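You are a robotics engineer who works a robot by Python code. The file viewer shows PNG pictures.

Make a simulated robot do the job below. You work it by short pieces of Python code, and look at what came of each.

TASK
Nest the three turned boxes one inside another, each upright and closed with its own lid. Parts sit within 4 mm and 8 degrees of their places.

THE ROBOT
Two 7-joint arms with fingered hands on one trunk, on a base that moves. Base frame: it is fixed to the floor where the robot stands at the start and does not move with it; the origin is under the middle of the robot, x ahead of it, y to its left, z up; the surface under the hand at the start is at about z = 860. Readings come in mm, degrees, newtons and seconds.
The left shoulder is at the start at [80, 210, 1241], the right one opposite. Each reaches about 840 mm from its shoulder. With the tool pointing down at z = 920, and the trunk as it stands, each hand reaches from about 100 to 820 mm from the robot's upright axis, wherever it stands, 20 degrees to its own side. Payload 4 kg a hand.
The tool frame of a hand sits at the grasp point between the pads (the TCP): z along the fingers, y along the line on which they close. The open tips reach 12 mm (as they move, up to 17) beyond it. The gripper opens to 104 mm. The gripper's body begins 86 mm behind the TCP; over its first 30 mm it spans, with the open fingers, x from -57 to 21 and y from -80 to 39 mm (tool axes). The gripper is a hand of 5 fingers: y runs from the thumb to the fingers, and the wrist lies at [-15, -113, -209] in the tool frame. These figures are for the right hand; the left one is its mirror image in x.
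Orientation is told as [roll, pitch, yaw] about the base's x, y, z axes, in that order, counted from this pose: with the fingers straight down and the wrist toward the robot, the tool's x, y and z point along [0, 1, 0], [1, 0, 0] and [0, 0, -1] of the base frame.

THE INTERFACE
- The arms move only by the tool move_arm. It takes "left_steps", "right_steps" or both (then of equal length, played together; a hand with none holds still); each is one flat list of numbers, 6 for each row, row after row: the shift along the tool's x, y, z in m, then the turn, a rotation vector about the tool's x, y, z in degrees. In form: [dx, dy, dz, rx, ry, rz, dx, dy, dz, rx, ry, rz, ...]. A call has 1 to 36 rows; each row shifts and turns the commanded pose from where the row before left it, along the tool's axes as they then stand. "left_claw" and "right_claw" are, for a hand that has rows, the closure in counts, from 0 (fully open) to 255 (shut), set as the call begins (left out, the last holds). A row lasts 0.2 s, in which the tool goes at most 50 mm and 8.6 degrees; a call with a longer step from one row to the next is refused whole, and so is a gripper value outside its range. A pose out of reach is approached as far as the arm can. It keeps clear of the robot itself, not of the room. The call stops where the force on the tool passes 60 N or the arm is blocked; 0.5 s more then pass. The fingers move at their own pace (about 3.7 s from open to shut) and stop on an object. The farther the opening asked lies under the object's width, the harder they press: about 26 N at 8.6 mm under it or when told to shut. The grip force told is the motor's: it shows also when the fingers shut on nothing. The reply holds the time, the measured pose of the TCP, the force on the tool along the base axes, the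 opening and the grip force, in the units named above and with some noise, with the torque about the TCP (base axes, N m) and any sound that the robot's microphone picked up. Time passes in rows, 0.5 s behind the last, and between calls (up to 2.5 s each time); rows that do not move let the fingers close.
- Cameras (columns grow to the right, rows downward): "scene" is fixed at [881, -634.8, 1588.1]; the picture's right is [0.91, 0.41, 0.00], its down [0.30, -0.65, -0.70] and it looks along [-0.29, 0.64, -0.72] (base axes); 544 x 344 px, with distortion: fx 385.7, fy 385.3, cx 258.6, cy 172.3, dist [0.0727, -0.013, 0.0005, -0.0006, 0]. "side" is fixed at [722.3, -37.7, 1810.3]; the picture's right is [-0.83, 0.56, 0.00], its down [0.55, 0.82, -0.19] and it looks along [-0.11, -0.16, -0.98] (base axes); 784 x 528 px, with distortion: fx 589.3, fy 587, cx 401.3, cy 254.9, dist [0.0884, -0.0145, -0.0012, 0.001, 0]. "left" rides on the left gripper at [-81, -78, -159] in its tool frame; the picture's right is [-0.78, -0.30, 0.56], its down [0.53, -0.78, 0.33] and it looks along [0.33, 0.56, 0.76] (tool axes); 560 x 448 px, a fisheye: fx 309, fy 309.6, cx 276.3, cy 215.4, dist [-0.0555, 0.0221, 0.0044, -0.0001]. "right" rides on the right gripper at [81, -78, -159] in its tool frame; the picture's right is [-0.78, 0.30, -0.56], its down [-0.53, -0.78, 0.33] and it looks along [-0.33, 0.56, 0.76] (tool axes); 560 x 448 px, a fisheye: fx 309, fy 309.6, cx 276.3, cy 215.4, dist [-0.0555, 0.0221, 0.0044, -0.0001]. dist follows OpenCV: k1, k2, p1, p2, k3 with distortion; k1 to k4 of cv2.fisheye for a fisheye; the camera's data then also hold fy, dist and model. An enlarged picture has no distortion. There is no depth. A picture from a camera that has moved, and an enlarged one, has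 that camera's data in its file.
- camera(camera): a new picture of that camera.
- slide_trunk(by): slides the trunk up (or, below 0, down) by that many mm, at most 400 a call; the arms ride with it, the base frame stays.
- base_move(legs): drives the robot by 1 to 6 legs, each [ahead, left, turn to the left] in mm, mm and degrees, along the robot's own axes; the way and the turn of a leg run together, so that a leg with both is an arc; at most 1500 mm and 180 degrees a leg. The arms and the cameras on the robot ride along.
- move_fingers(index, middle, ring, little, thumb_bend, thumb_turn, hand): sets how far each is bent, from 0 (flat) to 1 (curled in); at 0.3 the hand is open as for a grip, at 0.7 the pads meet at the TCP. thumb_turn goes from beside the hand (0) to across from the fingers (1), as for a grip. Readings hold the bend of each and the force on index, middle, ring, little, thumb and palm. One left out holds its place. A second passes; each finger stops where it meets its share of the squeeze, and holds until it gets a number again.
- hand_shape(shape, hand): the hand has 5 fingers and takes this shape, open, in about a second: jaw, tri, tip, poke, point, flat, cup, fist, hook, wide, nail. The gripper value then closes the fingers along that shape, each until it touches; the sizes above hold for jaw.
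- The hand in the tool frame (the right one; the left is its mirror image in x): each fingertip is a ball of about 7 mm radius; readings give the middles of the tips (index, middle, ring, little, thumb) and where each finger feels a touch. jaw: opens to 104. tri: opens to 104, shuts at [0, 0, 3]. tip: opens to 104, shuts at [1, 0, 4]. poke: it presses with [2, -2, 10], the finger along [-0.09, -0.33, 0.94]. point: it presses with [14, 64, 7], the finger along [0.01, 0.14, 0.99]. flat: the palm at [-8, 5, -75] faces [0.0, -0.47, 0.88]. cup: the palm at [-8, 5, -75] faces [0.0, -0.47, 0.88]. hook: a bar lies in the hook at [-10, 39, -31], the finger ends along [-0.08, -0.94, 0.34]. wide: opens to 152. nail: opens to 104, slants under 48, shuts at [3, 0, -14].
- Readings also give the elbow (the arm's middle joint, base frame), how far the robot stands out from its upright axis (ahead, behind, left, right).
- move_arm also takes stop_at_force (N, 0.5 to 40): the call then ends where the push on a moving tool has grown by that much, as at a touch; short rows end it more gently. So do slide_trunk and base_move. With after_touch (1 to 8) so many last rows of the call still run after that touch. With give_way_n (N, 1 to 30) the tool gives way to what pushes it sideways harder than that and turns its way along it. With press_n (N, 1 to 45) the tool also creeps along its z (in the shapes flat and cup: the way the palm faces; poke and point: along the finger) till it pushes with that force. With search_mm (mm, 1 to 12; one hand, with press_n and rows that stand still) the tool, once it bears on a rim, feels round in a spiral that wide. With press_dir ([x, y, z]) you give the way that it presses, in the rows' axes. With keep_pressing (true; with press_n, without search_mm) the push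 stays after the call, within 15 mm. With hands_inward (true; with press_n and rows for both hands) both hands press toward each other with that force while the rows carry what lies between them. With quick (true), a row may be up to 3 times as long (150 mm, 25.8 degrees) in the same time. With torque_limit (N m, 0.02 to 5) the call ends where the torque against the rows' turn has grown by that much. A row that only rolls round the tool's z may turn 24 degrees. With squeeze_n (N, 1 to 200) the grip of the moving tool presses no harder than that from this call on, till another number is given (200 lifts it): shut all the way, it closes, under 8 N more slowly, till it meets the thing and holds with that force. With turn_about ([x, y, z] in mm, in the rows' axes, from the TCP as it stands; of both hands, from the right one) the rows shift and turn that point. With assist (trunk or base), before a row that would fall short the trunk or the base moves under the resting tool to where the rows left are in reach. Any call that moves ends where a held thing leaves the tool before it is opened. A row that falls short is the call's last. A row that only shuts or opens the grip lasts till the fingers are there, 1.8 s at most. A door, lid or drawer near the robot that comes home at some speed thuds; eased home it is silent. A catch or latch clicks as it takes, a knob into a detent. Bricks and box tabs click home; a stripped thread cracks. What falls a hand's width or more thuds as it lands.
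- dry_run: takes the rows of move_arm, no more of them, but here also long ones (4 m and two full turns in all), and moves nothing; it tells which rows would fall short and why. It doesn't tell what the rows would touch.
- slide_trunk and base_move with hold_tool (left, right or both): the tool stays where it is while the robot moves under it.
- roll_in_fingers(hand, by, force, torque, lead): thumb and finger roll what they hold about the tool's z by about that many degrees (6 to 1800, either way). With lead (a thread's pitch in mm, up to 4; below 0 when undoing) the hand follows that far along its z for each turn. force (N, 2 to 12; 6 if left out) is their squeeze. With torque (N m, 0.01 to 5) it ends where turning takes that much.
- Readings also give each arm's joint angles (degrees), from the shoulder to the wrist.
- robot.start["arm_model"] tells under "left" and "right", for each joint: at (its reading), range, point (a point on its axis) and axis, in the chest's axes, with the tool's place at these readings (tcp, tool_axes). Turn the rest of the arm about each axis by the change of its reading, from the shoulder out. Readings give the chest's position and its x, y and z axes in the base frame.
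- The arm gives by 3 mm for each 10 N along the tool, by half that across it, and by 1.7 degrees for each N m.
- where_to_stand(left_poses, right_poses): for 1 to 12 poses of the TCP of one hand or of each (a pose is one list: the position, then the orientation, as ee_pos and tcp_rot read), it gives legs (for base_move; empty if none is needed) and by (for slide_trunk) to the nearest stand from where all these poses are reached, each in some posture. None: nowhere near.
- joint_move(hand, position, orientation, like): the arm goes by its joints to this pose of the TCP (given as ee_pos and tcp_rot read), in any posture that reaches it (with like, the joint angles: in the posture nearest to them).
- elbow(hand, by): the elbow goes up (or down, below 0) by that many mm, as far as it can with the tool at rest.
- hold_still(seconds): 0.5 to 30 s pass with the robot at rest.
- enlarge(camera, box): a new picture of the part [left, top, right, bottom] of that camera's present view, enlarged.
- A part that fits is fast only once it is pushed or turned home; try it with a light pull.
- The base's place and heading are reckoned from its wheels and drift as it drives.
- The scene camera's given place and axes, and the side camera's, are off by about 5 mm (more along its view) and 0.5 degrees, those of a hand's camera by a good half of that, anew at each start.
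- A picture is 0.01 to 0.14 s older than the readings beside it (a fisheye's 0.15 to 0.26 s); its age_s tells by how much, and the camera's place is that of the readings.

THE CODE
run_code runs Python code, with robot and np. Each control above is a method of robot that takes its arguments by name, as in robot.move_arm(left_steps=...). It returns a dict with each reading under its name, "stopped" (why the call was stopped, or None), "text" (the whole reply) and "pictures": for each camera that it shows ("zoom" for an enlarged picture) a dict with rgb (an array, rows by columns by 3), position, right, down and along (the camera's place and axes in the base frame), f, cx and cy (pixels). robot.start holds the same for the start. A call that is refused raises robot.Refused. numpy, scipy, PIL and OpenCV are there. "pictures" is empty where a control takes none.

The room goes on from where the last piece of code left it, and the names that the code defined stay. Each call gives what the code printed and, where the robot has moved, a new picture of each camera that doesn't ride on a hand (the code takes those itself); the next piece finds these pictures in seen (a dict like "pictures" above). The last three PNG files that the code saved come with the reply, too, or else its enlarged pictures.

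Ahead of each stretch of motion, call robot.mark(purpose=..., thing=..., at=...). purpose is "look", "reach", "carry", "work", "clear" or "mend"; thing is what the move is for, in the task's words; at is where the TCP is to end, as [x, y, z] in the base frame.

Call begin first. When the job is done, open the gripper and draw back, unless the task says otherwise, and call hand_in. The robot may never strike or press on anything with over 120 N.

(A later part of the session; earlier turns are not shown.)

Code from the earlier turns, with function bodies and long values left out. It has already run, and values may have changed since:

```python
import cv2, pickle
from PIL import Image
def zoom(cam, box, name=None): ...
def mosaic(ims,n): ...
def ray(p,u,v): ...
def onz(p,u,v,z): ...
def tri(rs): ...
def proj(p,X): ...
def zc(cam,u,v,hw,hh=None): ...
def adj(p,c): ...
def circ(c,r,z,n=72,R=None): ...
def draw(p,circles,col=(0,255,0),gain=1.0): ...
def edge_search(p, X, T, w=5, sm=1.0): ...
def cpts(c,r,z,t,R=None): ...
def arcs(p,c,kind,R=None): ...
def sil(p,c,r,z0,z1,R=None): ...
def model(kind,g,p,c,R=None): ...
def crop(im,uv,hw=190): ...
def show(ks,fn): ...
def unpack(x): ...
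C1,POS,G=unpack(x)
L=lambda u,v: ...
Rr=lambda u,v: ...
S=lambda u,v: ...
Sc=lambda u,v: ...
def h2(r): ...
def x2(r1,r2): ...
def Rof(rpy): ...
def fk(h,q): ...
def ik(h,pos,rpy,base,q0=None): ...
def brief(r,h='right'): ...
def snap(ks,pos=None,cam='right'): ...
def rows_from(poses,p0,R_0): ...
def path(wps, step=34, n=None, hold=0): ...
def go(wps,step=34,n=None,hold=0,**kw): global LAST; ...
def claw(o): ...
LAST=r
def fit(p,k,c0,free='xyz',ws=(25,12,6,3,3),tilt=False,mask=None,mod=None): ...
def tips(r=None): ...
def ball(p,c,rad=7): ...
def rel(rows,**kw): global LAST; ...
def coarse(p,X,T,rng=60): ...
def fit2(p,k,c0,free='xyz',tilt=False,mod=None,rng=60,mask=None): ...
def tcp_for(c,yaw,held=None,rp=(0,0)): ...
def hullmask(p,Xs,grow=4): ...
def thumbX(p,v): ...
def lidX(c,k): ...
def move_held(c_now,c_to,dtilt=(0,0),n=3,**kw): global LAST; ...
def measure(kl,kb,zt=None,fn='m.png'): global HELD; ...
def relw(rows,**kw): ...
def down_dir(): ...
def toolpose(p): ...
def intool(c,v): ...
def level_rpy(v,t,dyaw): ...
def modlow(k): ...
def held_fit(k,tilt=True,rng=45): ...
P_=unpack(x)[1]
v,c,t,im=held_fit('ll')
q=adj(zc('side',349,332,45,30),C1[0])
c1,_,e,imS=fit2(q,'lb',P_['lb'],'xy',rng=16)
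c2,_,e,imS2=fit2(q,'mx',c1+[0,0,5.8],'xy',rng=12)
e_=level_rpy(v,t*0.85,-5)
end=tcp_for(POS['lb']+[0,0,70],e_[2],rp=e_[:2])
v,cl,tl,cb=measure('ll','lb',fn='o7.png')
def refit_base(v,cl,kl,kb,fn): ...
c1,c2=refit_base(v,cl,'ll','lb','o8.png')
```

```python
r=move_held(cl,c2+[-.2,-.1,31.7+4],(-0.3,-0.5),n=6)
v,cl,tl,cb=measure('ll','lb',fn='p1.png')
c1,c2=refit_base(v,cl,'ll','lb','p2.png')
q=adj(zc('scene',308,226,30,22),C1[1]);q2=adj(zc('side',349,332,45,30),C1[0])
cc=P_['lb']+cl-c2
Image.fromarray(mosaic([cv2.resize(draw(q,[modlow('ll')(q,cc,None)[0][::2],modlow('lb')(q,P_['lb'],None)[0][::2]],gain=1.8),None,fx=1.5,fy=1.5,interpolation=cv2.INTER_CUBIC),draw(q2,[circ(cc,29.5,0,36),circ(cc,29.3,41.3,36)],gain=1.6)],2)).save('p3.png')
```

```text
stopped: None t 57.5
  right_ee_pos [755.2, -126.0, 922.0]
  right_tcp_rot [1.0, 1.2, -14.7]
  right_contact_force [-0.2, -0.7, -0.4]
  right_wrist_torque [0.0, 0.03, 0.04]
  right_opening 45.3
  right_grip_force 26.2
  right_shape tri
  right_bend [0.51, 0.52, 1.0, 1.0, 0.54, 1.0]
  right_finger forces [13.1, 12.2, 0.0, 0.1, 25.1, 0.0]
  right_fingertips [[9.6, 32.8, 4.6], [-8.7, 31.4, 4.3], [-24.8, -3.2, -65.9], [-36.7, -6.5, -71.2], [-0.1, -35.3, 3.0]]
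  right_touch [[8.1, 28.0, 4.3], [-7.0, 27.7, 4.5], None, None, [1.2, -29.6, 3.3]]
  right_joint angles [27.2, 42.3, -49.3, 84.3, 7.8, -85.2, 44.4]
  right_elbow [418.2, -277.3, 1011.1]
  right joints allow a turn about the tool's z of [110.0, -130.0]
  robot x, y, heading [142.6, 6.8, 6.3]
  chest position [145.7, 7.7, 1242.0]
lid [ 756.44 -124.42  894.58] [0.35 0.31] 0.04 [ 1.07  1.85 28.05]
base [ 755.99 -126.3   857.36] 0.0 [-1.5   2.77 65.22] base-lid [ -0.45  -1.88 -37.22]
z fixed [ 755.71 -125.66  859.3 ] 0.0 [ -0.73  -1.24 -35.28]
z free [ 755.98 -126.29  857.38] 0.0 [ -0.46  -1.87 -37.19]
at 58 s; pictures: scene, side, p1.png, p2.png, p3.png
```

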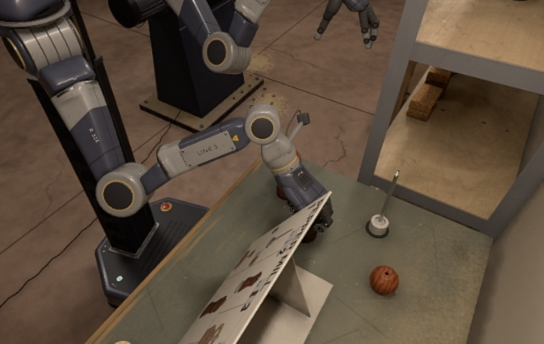

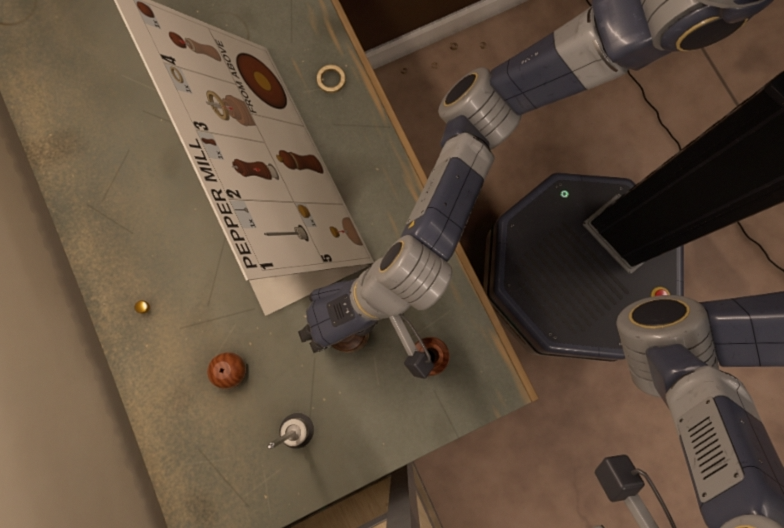

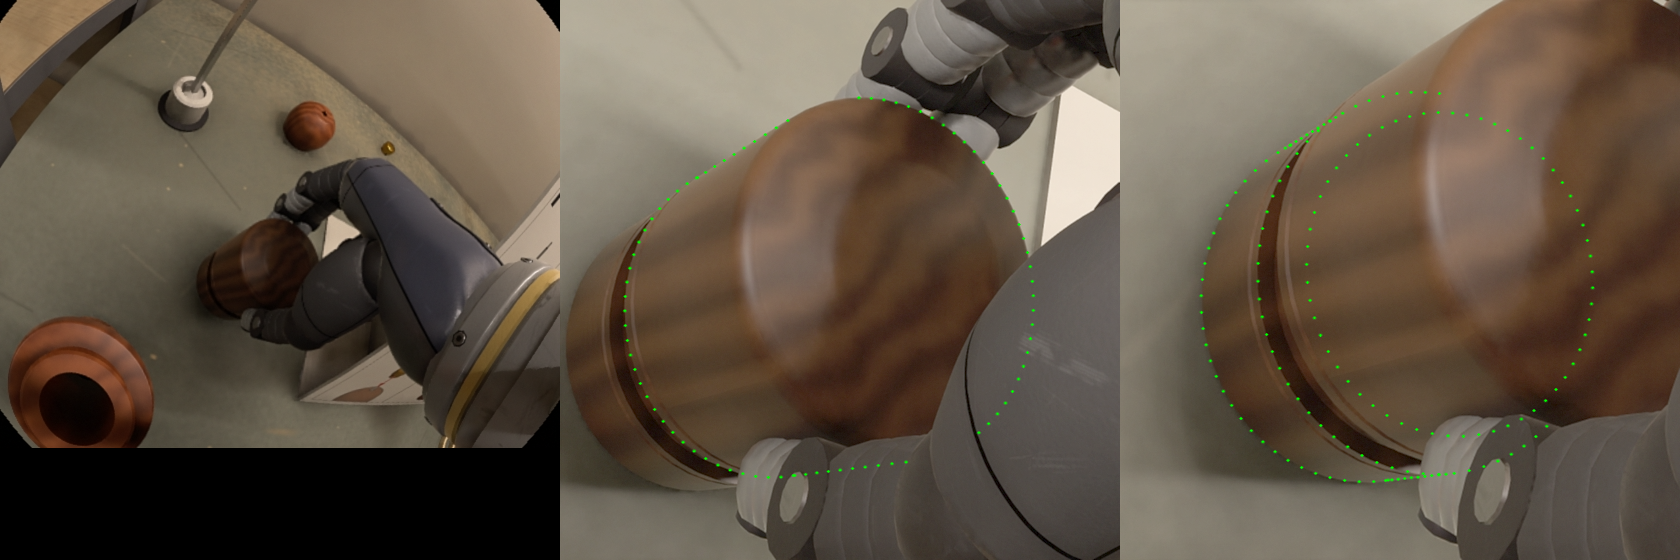

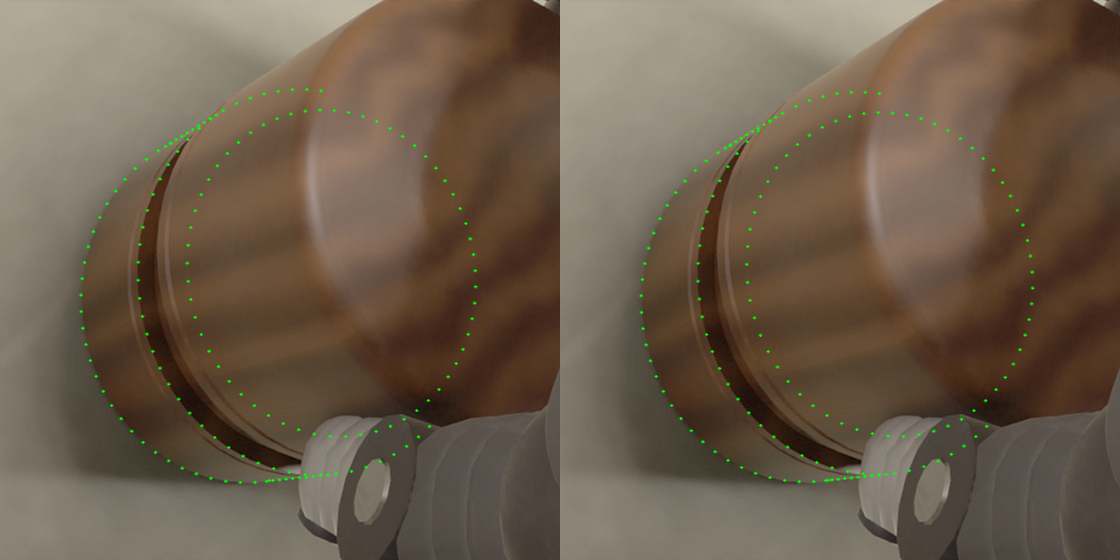

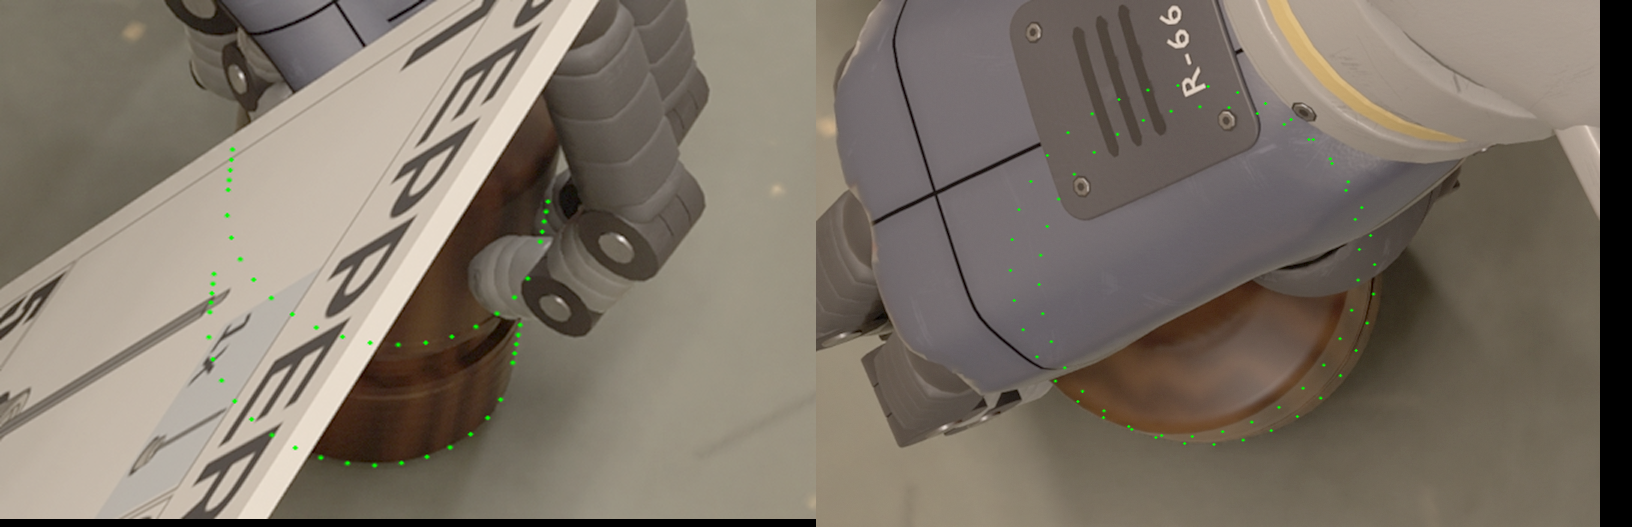

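```python
robot.mark(purpose='work',thing='lid of the large box',at=[754.6,-127.3,912])
z0=LAST['right_ee_pos'][2]
r=relw([[-.6,-1.3,-1],[0,0,-1.5],[0,0,-2],[0,0,-2],[0,0,-2],[0,0,-1.5],[0,0,-1.5]],stop_at_force=6)
print('went down',z0-r['right_ee_pos'][2])
v=snap(['lb']);q=zc('scene',308,226,30,22)
Image.fromarray(mosaic([draw(v['lb'],[],gain=1.7),cv2.resize(draw(q,[],gain=1.8),None,fx=1.5,fy=1.5,interpolation=cv2.INTER_CUBIC)],2)).save('p4.png')
```

```text
stopped: None t 59.2
  right_ee_pos [755.8, -125.1, 915.7]
  right_tcp_rot [1.1, 0.9, -14.7]
  right_contact_force [-0.3, -0.6, 4.1]
  right_wrist_torque [-0.03, -0.05, -0.02]
  right_opening 45.2
  right_grip_force 25.5
  right_shape tri
  right_bend [0.51, 0.52, 1.0, 1.0, 0.53, 1.0]
  right_finger forces [13.0, 12.4, 0.1, 0.0, 25.4, 0.1]
  right_fingertips [[9.6, 32.8, 4.6], [-8.5, 30.6, 4.2], [-24.8, -3.2, -65.9], [-36.7, -6.5, -71.2], [-0.1, -35.3, 3.0]]
  right_touch [[8.1, 27.5, 4.1], [-7.6, 25.9, 3.4], None, None, [1.0, -30.2, 2.8]]
  right_joint angles [27.3, 41.2, -49.6, 83.8, 7.0, -83.7, 44.6]
  right_elbow [416.8, -272.5, 1008.9]
  right joints allow a turn about the tool's z of [110.0, -130.0]
  robot x, y, heading [142.6, 6.8, 6.3]
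  chest position [145.9, 7.8, 1241.7]
went down 6.2999999999999545
at 59 s; pictures: scene, side, p4.png
```

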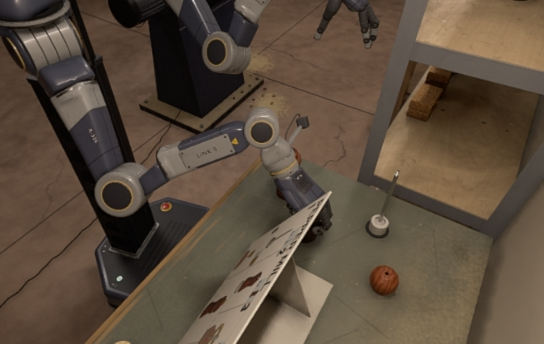

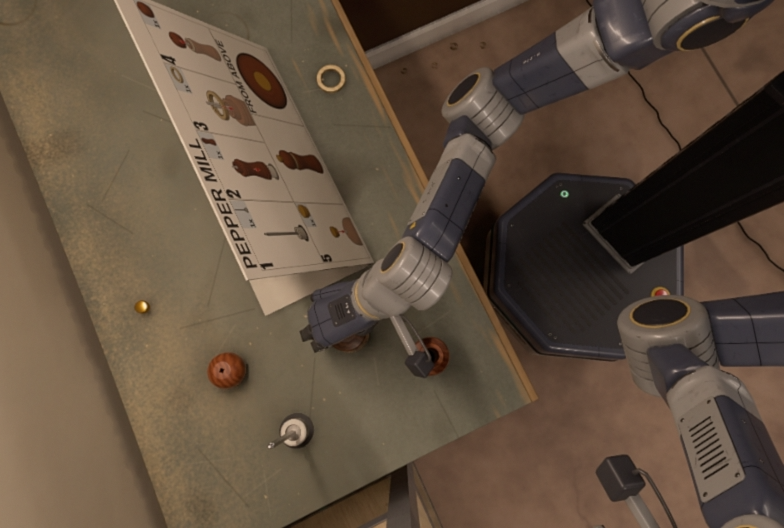

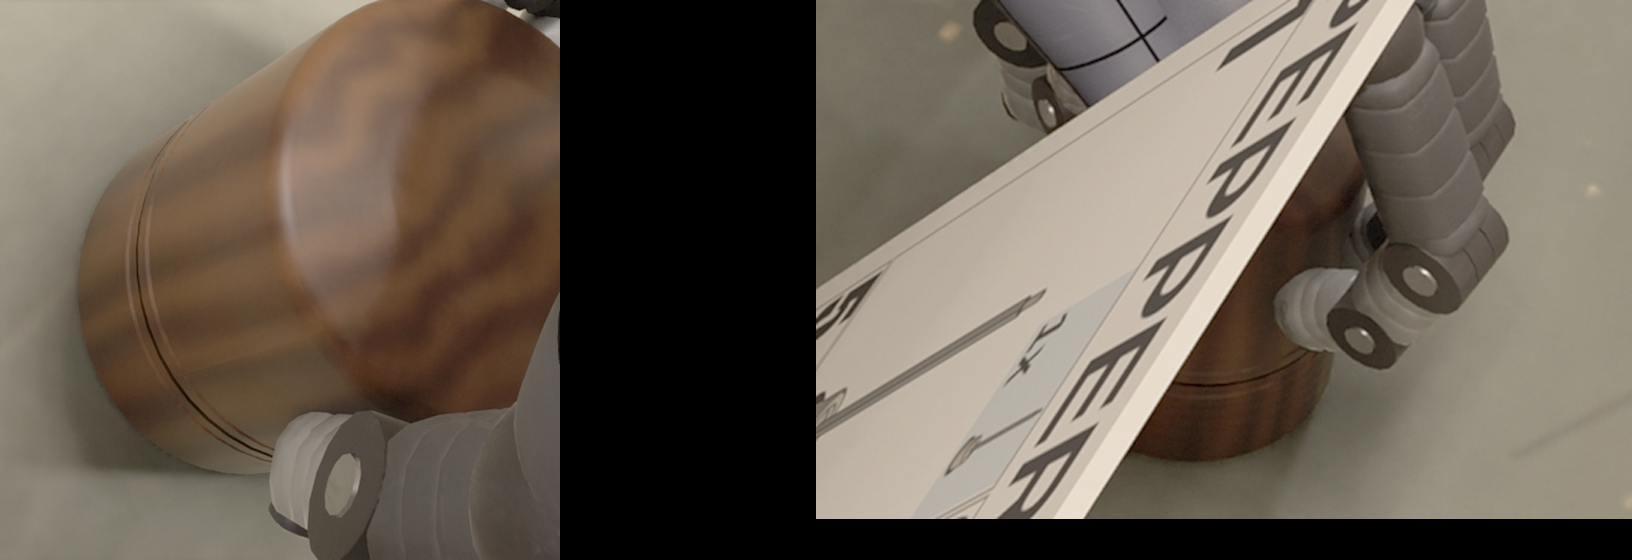

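```python
r=rel([[0,0,0]]*6,press_n=21,press_dir=down_dir())
POS['lx']=POS['lb'].copy()
v=snap(['lb','lx']);q=zc('scene',308,226,30,22)
p=v['lx'];c,t,e,im0=fit2(p,'lx',POS['lx'],'xyz',True,mask=hullmask(p,[thumbX(p,v)]),rng=20);print('on table',c,t,e,intool(c,v));HELD=intool(c,v)
Image.fromarray(mosaic([draw(v['lb'],[],gain=1.7),cv2.resize(draw(q,[],gain=1.8),None,fx=1.5,fy=1.5,interpolation=cv2.INTER_CUBIC)],2)).save('p5.png')
```

```text
stopped: None t 60.7
  right_ee_pos [756.3, -124.2, 912.1]
  right_tcp_rot [1.2, 0.3, -14.6]
  right_contact_force [-2.2, 0.1, 21.0]
  right_mean force [-1.38, -0.47, 16.31]
  right_wrist_torque [0.01, -0.02, 0.0]
  right_opening 45.2
  right_grip_force 26.2
  right_shape tri
  right_bend [0.51, 0.53, 1.0, 1.0, 0.53, 1.0]
  right_finger forces [13.4, 13.3, 0.0, 0.0, 27.8, 0.1]
  right_fingertips [[9.1, 30.8, 4.0], [-9.0, 30.4, 3.5], [-24.8, -3.2, -65.9], [-36.7, -6.5, -71.2], [-0.8, -34.9, 4.1]]
  right_touch [[8.4, 27.5, 4.4], [-8.9, 26.4, 2.6], None, None, [0.4, -30.7, 2.8]]
  right_joint angles [27.3, 40.7, -49.6, 83.3, 6.4, -82.5, 44.7]
  right_elbow [414.4, -273.1, 1007.3]
  right joints allow a turn about the tool's z of [100.0, -130.0]
  robot x, y, heading [142.6, 6.8, 6.3]
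  chest position [142.7, 8.6, 1242.4]
  heard snap
on table [ 757.73 -125.93  859.99] [-0.52 -0.41] 0.1513918720502942 [-0.47  1.65 52.02]
at 61 s; pictures: scene, side, p5.png
```

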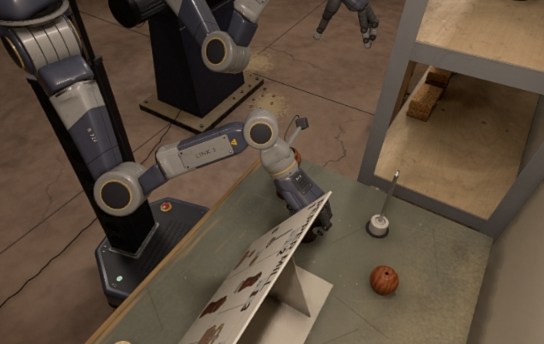

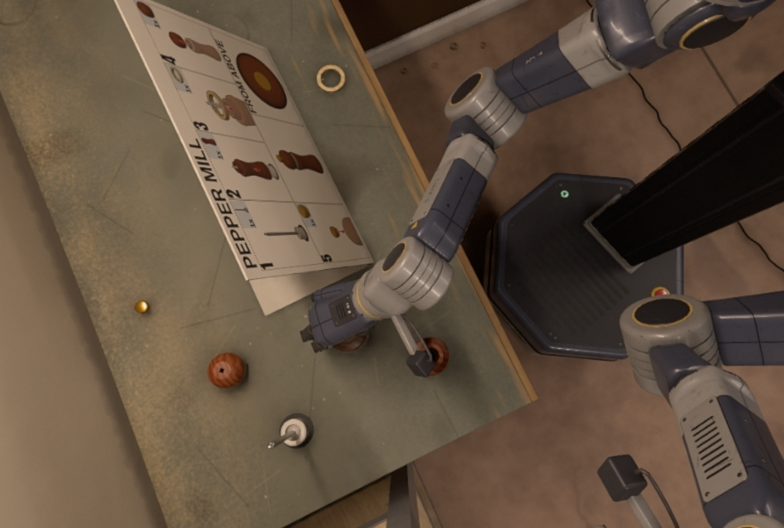

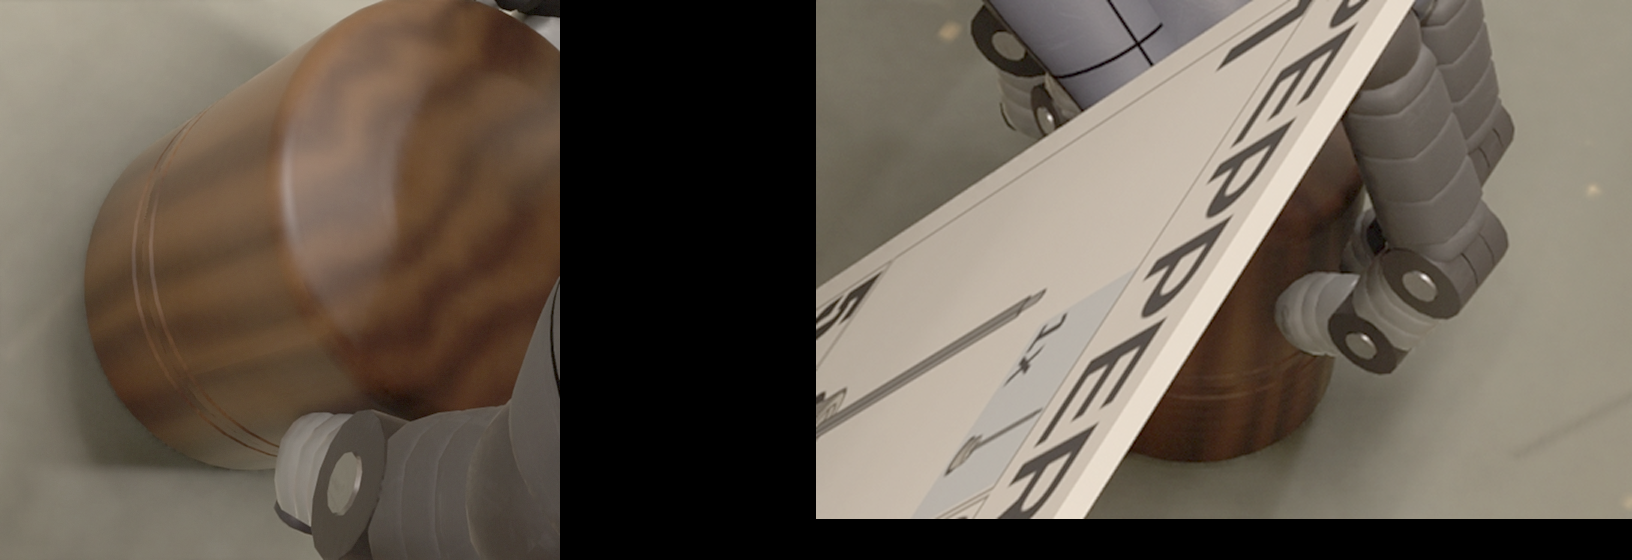

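```python
robot.mark(purpose='work',thing='lid of the large box',at=[756,-125,919])
r=relw([[0,0,5],[0,0,7],[0,0,4.5]])
v=snap(['lb']);q=zc('scene',308,226,30,22)
Image.fromarray(mosaic([draw(v['lb'],[],gain=1.7),cv2.resize(draw(q,[],gain=1.8),None,fx=1.5,fy=1.5,interpolation=cv2.INTER_CUBIC)],2)).save('p6.png')
```

```text
stopped: None t 61.8
  right_ee_pos [755.1, -125.7, 917.8]
  right_tcp_rot [1.1, 1.3, -14.7]
  right_contact_force [0.4, -0.1, -0.5]
  right_wrist_torque [0.02, -0.01, 0.02]
  right_opening 44.7
  right_grip_force 25.4
  right_shape tri
  right_bend [0.51, 0.52, 1.0, 1.0, 0.53, 1.0]
  right_finger forces [13.7, 11.7, 0.1, 0.0, 25.5, 0.1]
  right_fingertips [[9.1, 30.8, 4.0], [-9.1, 30.1, 3.8], [-24.8, -3.2, -65.9], [-36.7, -6.5, -71.2], [-0.8, -34.9, 4.1]]
  right_touch [[7.6, 27.0, 4.4], [-7.9, 26.1, 4.3], None, None, [0.1, -30.9, 3.5]]
  right_joint angles [27.0, 41.4, -48.9, 84.0, 7.2, -84.5, 44.3]
  right_elbow [414.9, -271.5, 1009.4]
  right joints allow a turn about the tool's z of [110.0, -130.0]
  robot x, y, heading [142.6, 6.8, 6.3]
  chest position [145.6, 8.0, 1242.3]
at 62 s; pictures: scene, side, p6.png
```

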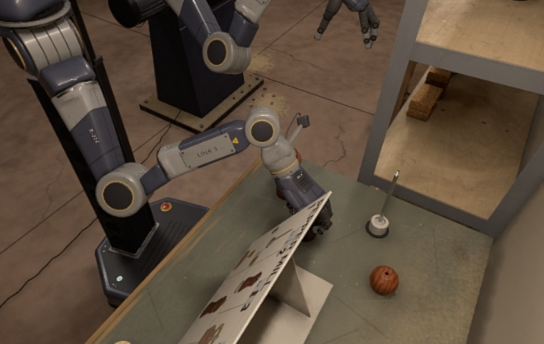

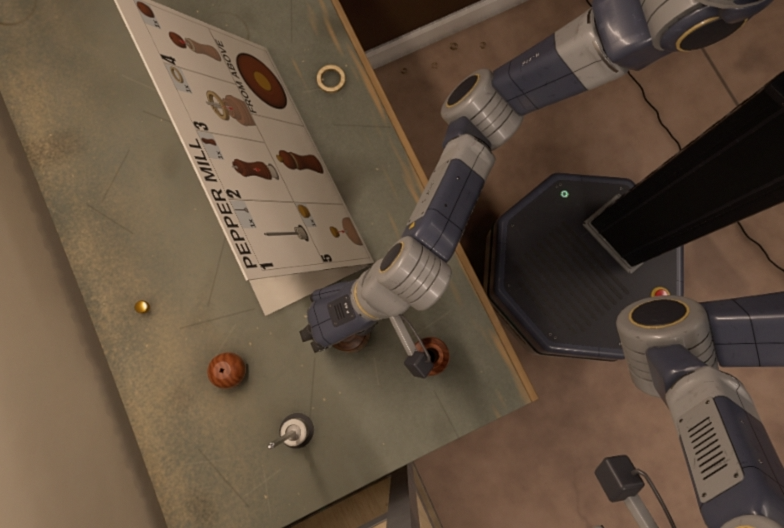

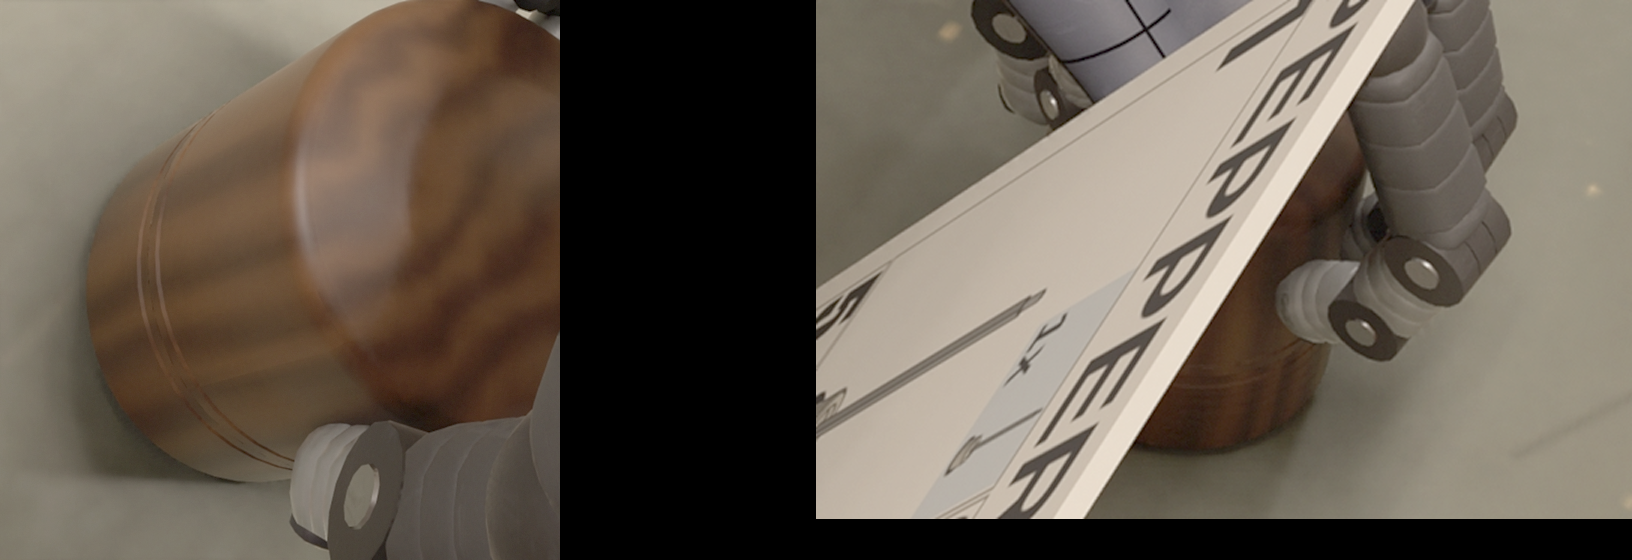

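```python
robot.mark(purpose='carry',thing='large box',at=[755.5,-125.5,913.5])
r=relw([[0,0,-1.7],[0,0,-1.7],[0,0,-1.3],[0,0,-1.2]],stop_at_force=2.5)
print(r['right_contact_force'])
if r['stopped'] or r['right_contact_force'][2]>0.5:
    robot.mark(purpose='clear',thing='large box',at=[650,-150,1030])
    r=rel([[0,0,0]],right_claw=claw(84))
    wp=[[753,-125,958,0,0,-15],[715,-132,1003,0,0,-13],[650,-150,1030,0,0,-10]]
    d=robot.dry_run(right_steps=path(wp)[0]);print(d['text'])
    if r['right_opening']>72 and 'every row' in d['text']:
        r=go(wp,right_claw=0)
        v=snap(['lx']);p=v['lx'];c,t,e,im0=fit2(p,'lx',POS['lx'],'xyz',True,rng=30);print(c,t,e)
        q=zc('scene',308,222,40,30)
        Image.fromarray(mosaic([v['full']['rgb'],im0,draw(q,[],gain=1.7)],3)).save('p7.png')
```

```text
stopped: stopped in row 4 (right hand): the force on the tool changed by as much as was asked; the commanded pose now lies on the row's line, as far along as the tool got t 63.3
  right_ee_pos [754.7, -125.0, 914.0]
  right_tcp_rot [1.1, 1.2, -14.7]
  right_contact_force [0.5, -0.3, -0.6]
  right_wrist_torque [-0.02, -0.05, 0.0]
  right_opening 44.8
  right_grip_force 25.8
  right_shape tri
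  right_bend [0.51, 0.52, 1.0, 1.0, 0.53, 1.0]
  right_finger forces [13.1, 13.0, 0.0, 0.0, 25.7, 0.0]
  right_fingertips [[9.1, 30.8, 4.0], [-9.1, 30.1, 3.8], [-24.8, -3.2, -65.9], [-36.7, -6.5, -71.2], [-0.8, -34.9, 4.1]]
  right_touch [[9.4, 27.3, 4.7], [-7.3, 26.5, 3.6], None, None, [-0.4, -30.8, 2.8]]
  right_joint angles [27.0, 41.0, -49.0, 83.8, 6.9, -84.0, 44.4]
  right_elbow [413.2, -273.2, 1004.7]
  right joints allow a turn about the tool's z of [110.0, -130.0]
  robot x, y, heading [142.6, 6.8, 6.3]
  chest position [145.6, 8.0, 1242.4]
  stopped in row 4 (right hand) the force on the tool changed by as much as was asked; the commanded pose now lies on the row's line, as far along as the tool got
[0.5, -0.3, -0.6]
stopped: None t 64.8
  right_ee_pos [754.7, -125.0, 914.0]
  right_tcp_rot [1.1, 1.2, -14.7]
  right_contact_force [1.1, -1.0, -0.1]
  right_mean force [-0.04, 0.0, 0.0]
  right_wrist_torque [-0.02, -0.01, 0.01]
  right_opening 83.7
  right_grip_force 0.0
  right_shape tri
  right_bend [0.37, 0.38, 0.96, 0.97, 0.38, 0.98]
  right_finger forces [0.0, 0.0, 0.0, 0.0, 0.0, 0.0]
  right_fingertips [[7.9, 49.6, 4.1], [-8.8, 49.2, 4.5], [-25.5, -5.1, -56.7], [-37.2, -8.2, -65.0], [0.2, -51.7, 2.7]]
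  right_joint angles [27.0, 41.1, -49.0, 83.8, 6.9, -84.0, 44.3]
  right_elbow [413.2, -273.2, 1004.7]
  right joints allow a turn about the tool's z of [110.0, -130.0]
  robot x, y, heading [142.6, 6.8, 6.3]
  chest position [145.6, 8.0, 1242.4]
every row is in reach
right fingertips at the last pose, as now bent (base frame): [[701.0, -150.0, 1025.0], [698.0, -167.0, 1025.0], [641.0, -173.0, 1085.0], [636.0, -185.0, 1093.0], [601.0, -141.0, 1026.0]]
stopped: None t 66.8
  right_ee_pos [650.4, -148.5, 1030.0]
  right_tcp_rot [-0.1, -0.3, -10.2]
  right_contact_force [1.2, -0.3, -0.6]
  right_wrist_torque [-0.04, 0.04, -0.03]
  right_opening 103.4
  right_grip_force 0.0
  right_shape tri
  right_bend [0.3, 0.3, 0.95, 0.96, 0.3, 0.97]
  right_finger forces [0.0, 0.0, 0.0, 0.1, 0.0, 0.0]
  right_fingertips [[9.4, 57.9, 2.8], [-9.4, 58.5, 3.5], [-25.1, -6.8, -55.4], [-36.1, -9.2, -62.0], [0.4, -59.8, 1.8]]
  right_joint angles [34.1, 42.5, -46.3, 114.6, 12.6, -110.7, 37.5]
  right_elbow [409.3, -291.1, 1010.3]
  right joints allow a turn about the tool's z of [10.0, -220.0]
  robot x, y, heading [142.6, 6.8, 6.3]
  chest position [145.3, 7.8, 1242.4]
[ 755.11 -124.78  860.16] [-0.12  0.76] 0.46800533912582765
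at 67 s; pictures: scene, side, p7.png
```

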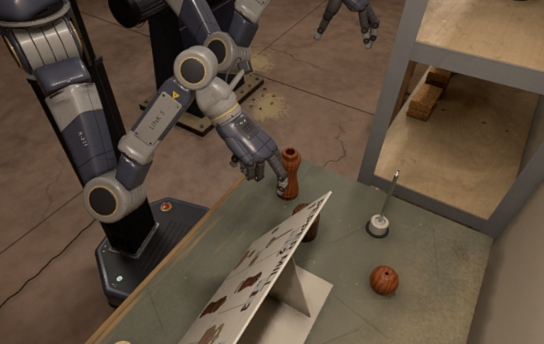

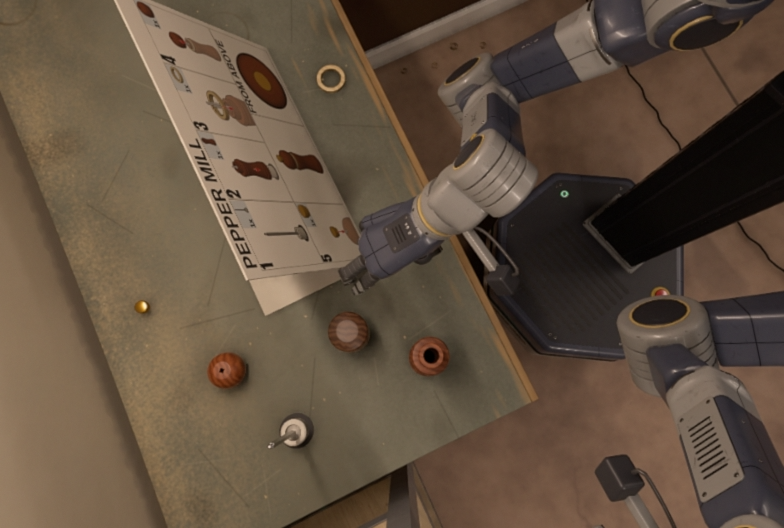

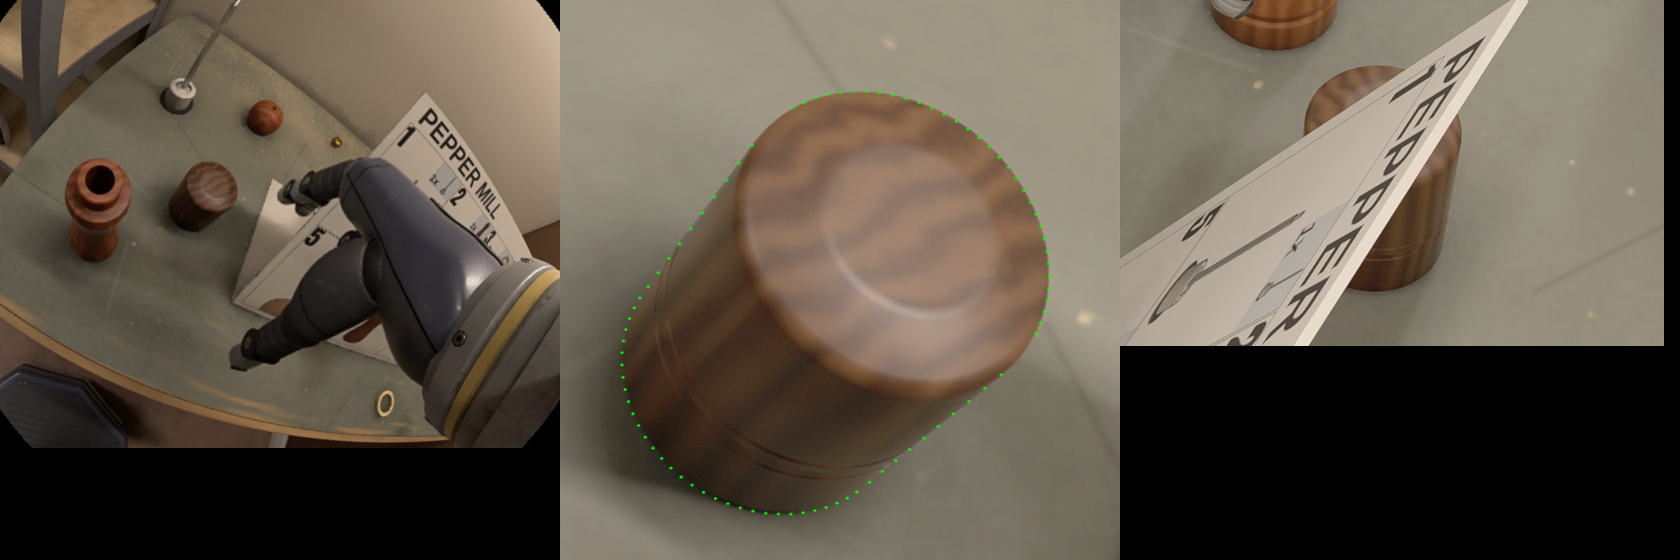

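Request:
hand_in()

```text
Handed in.
```

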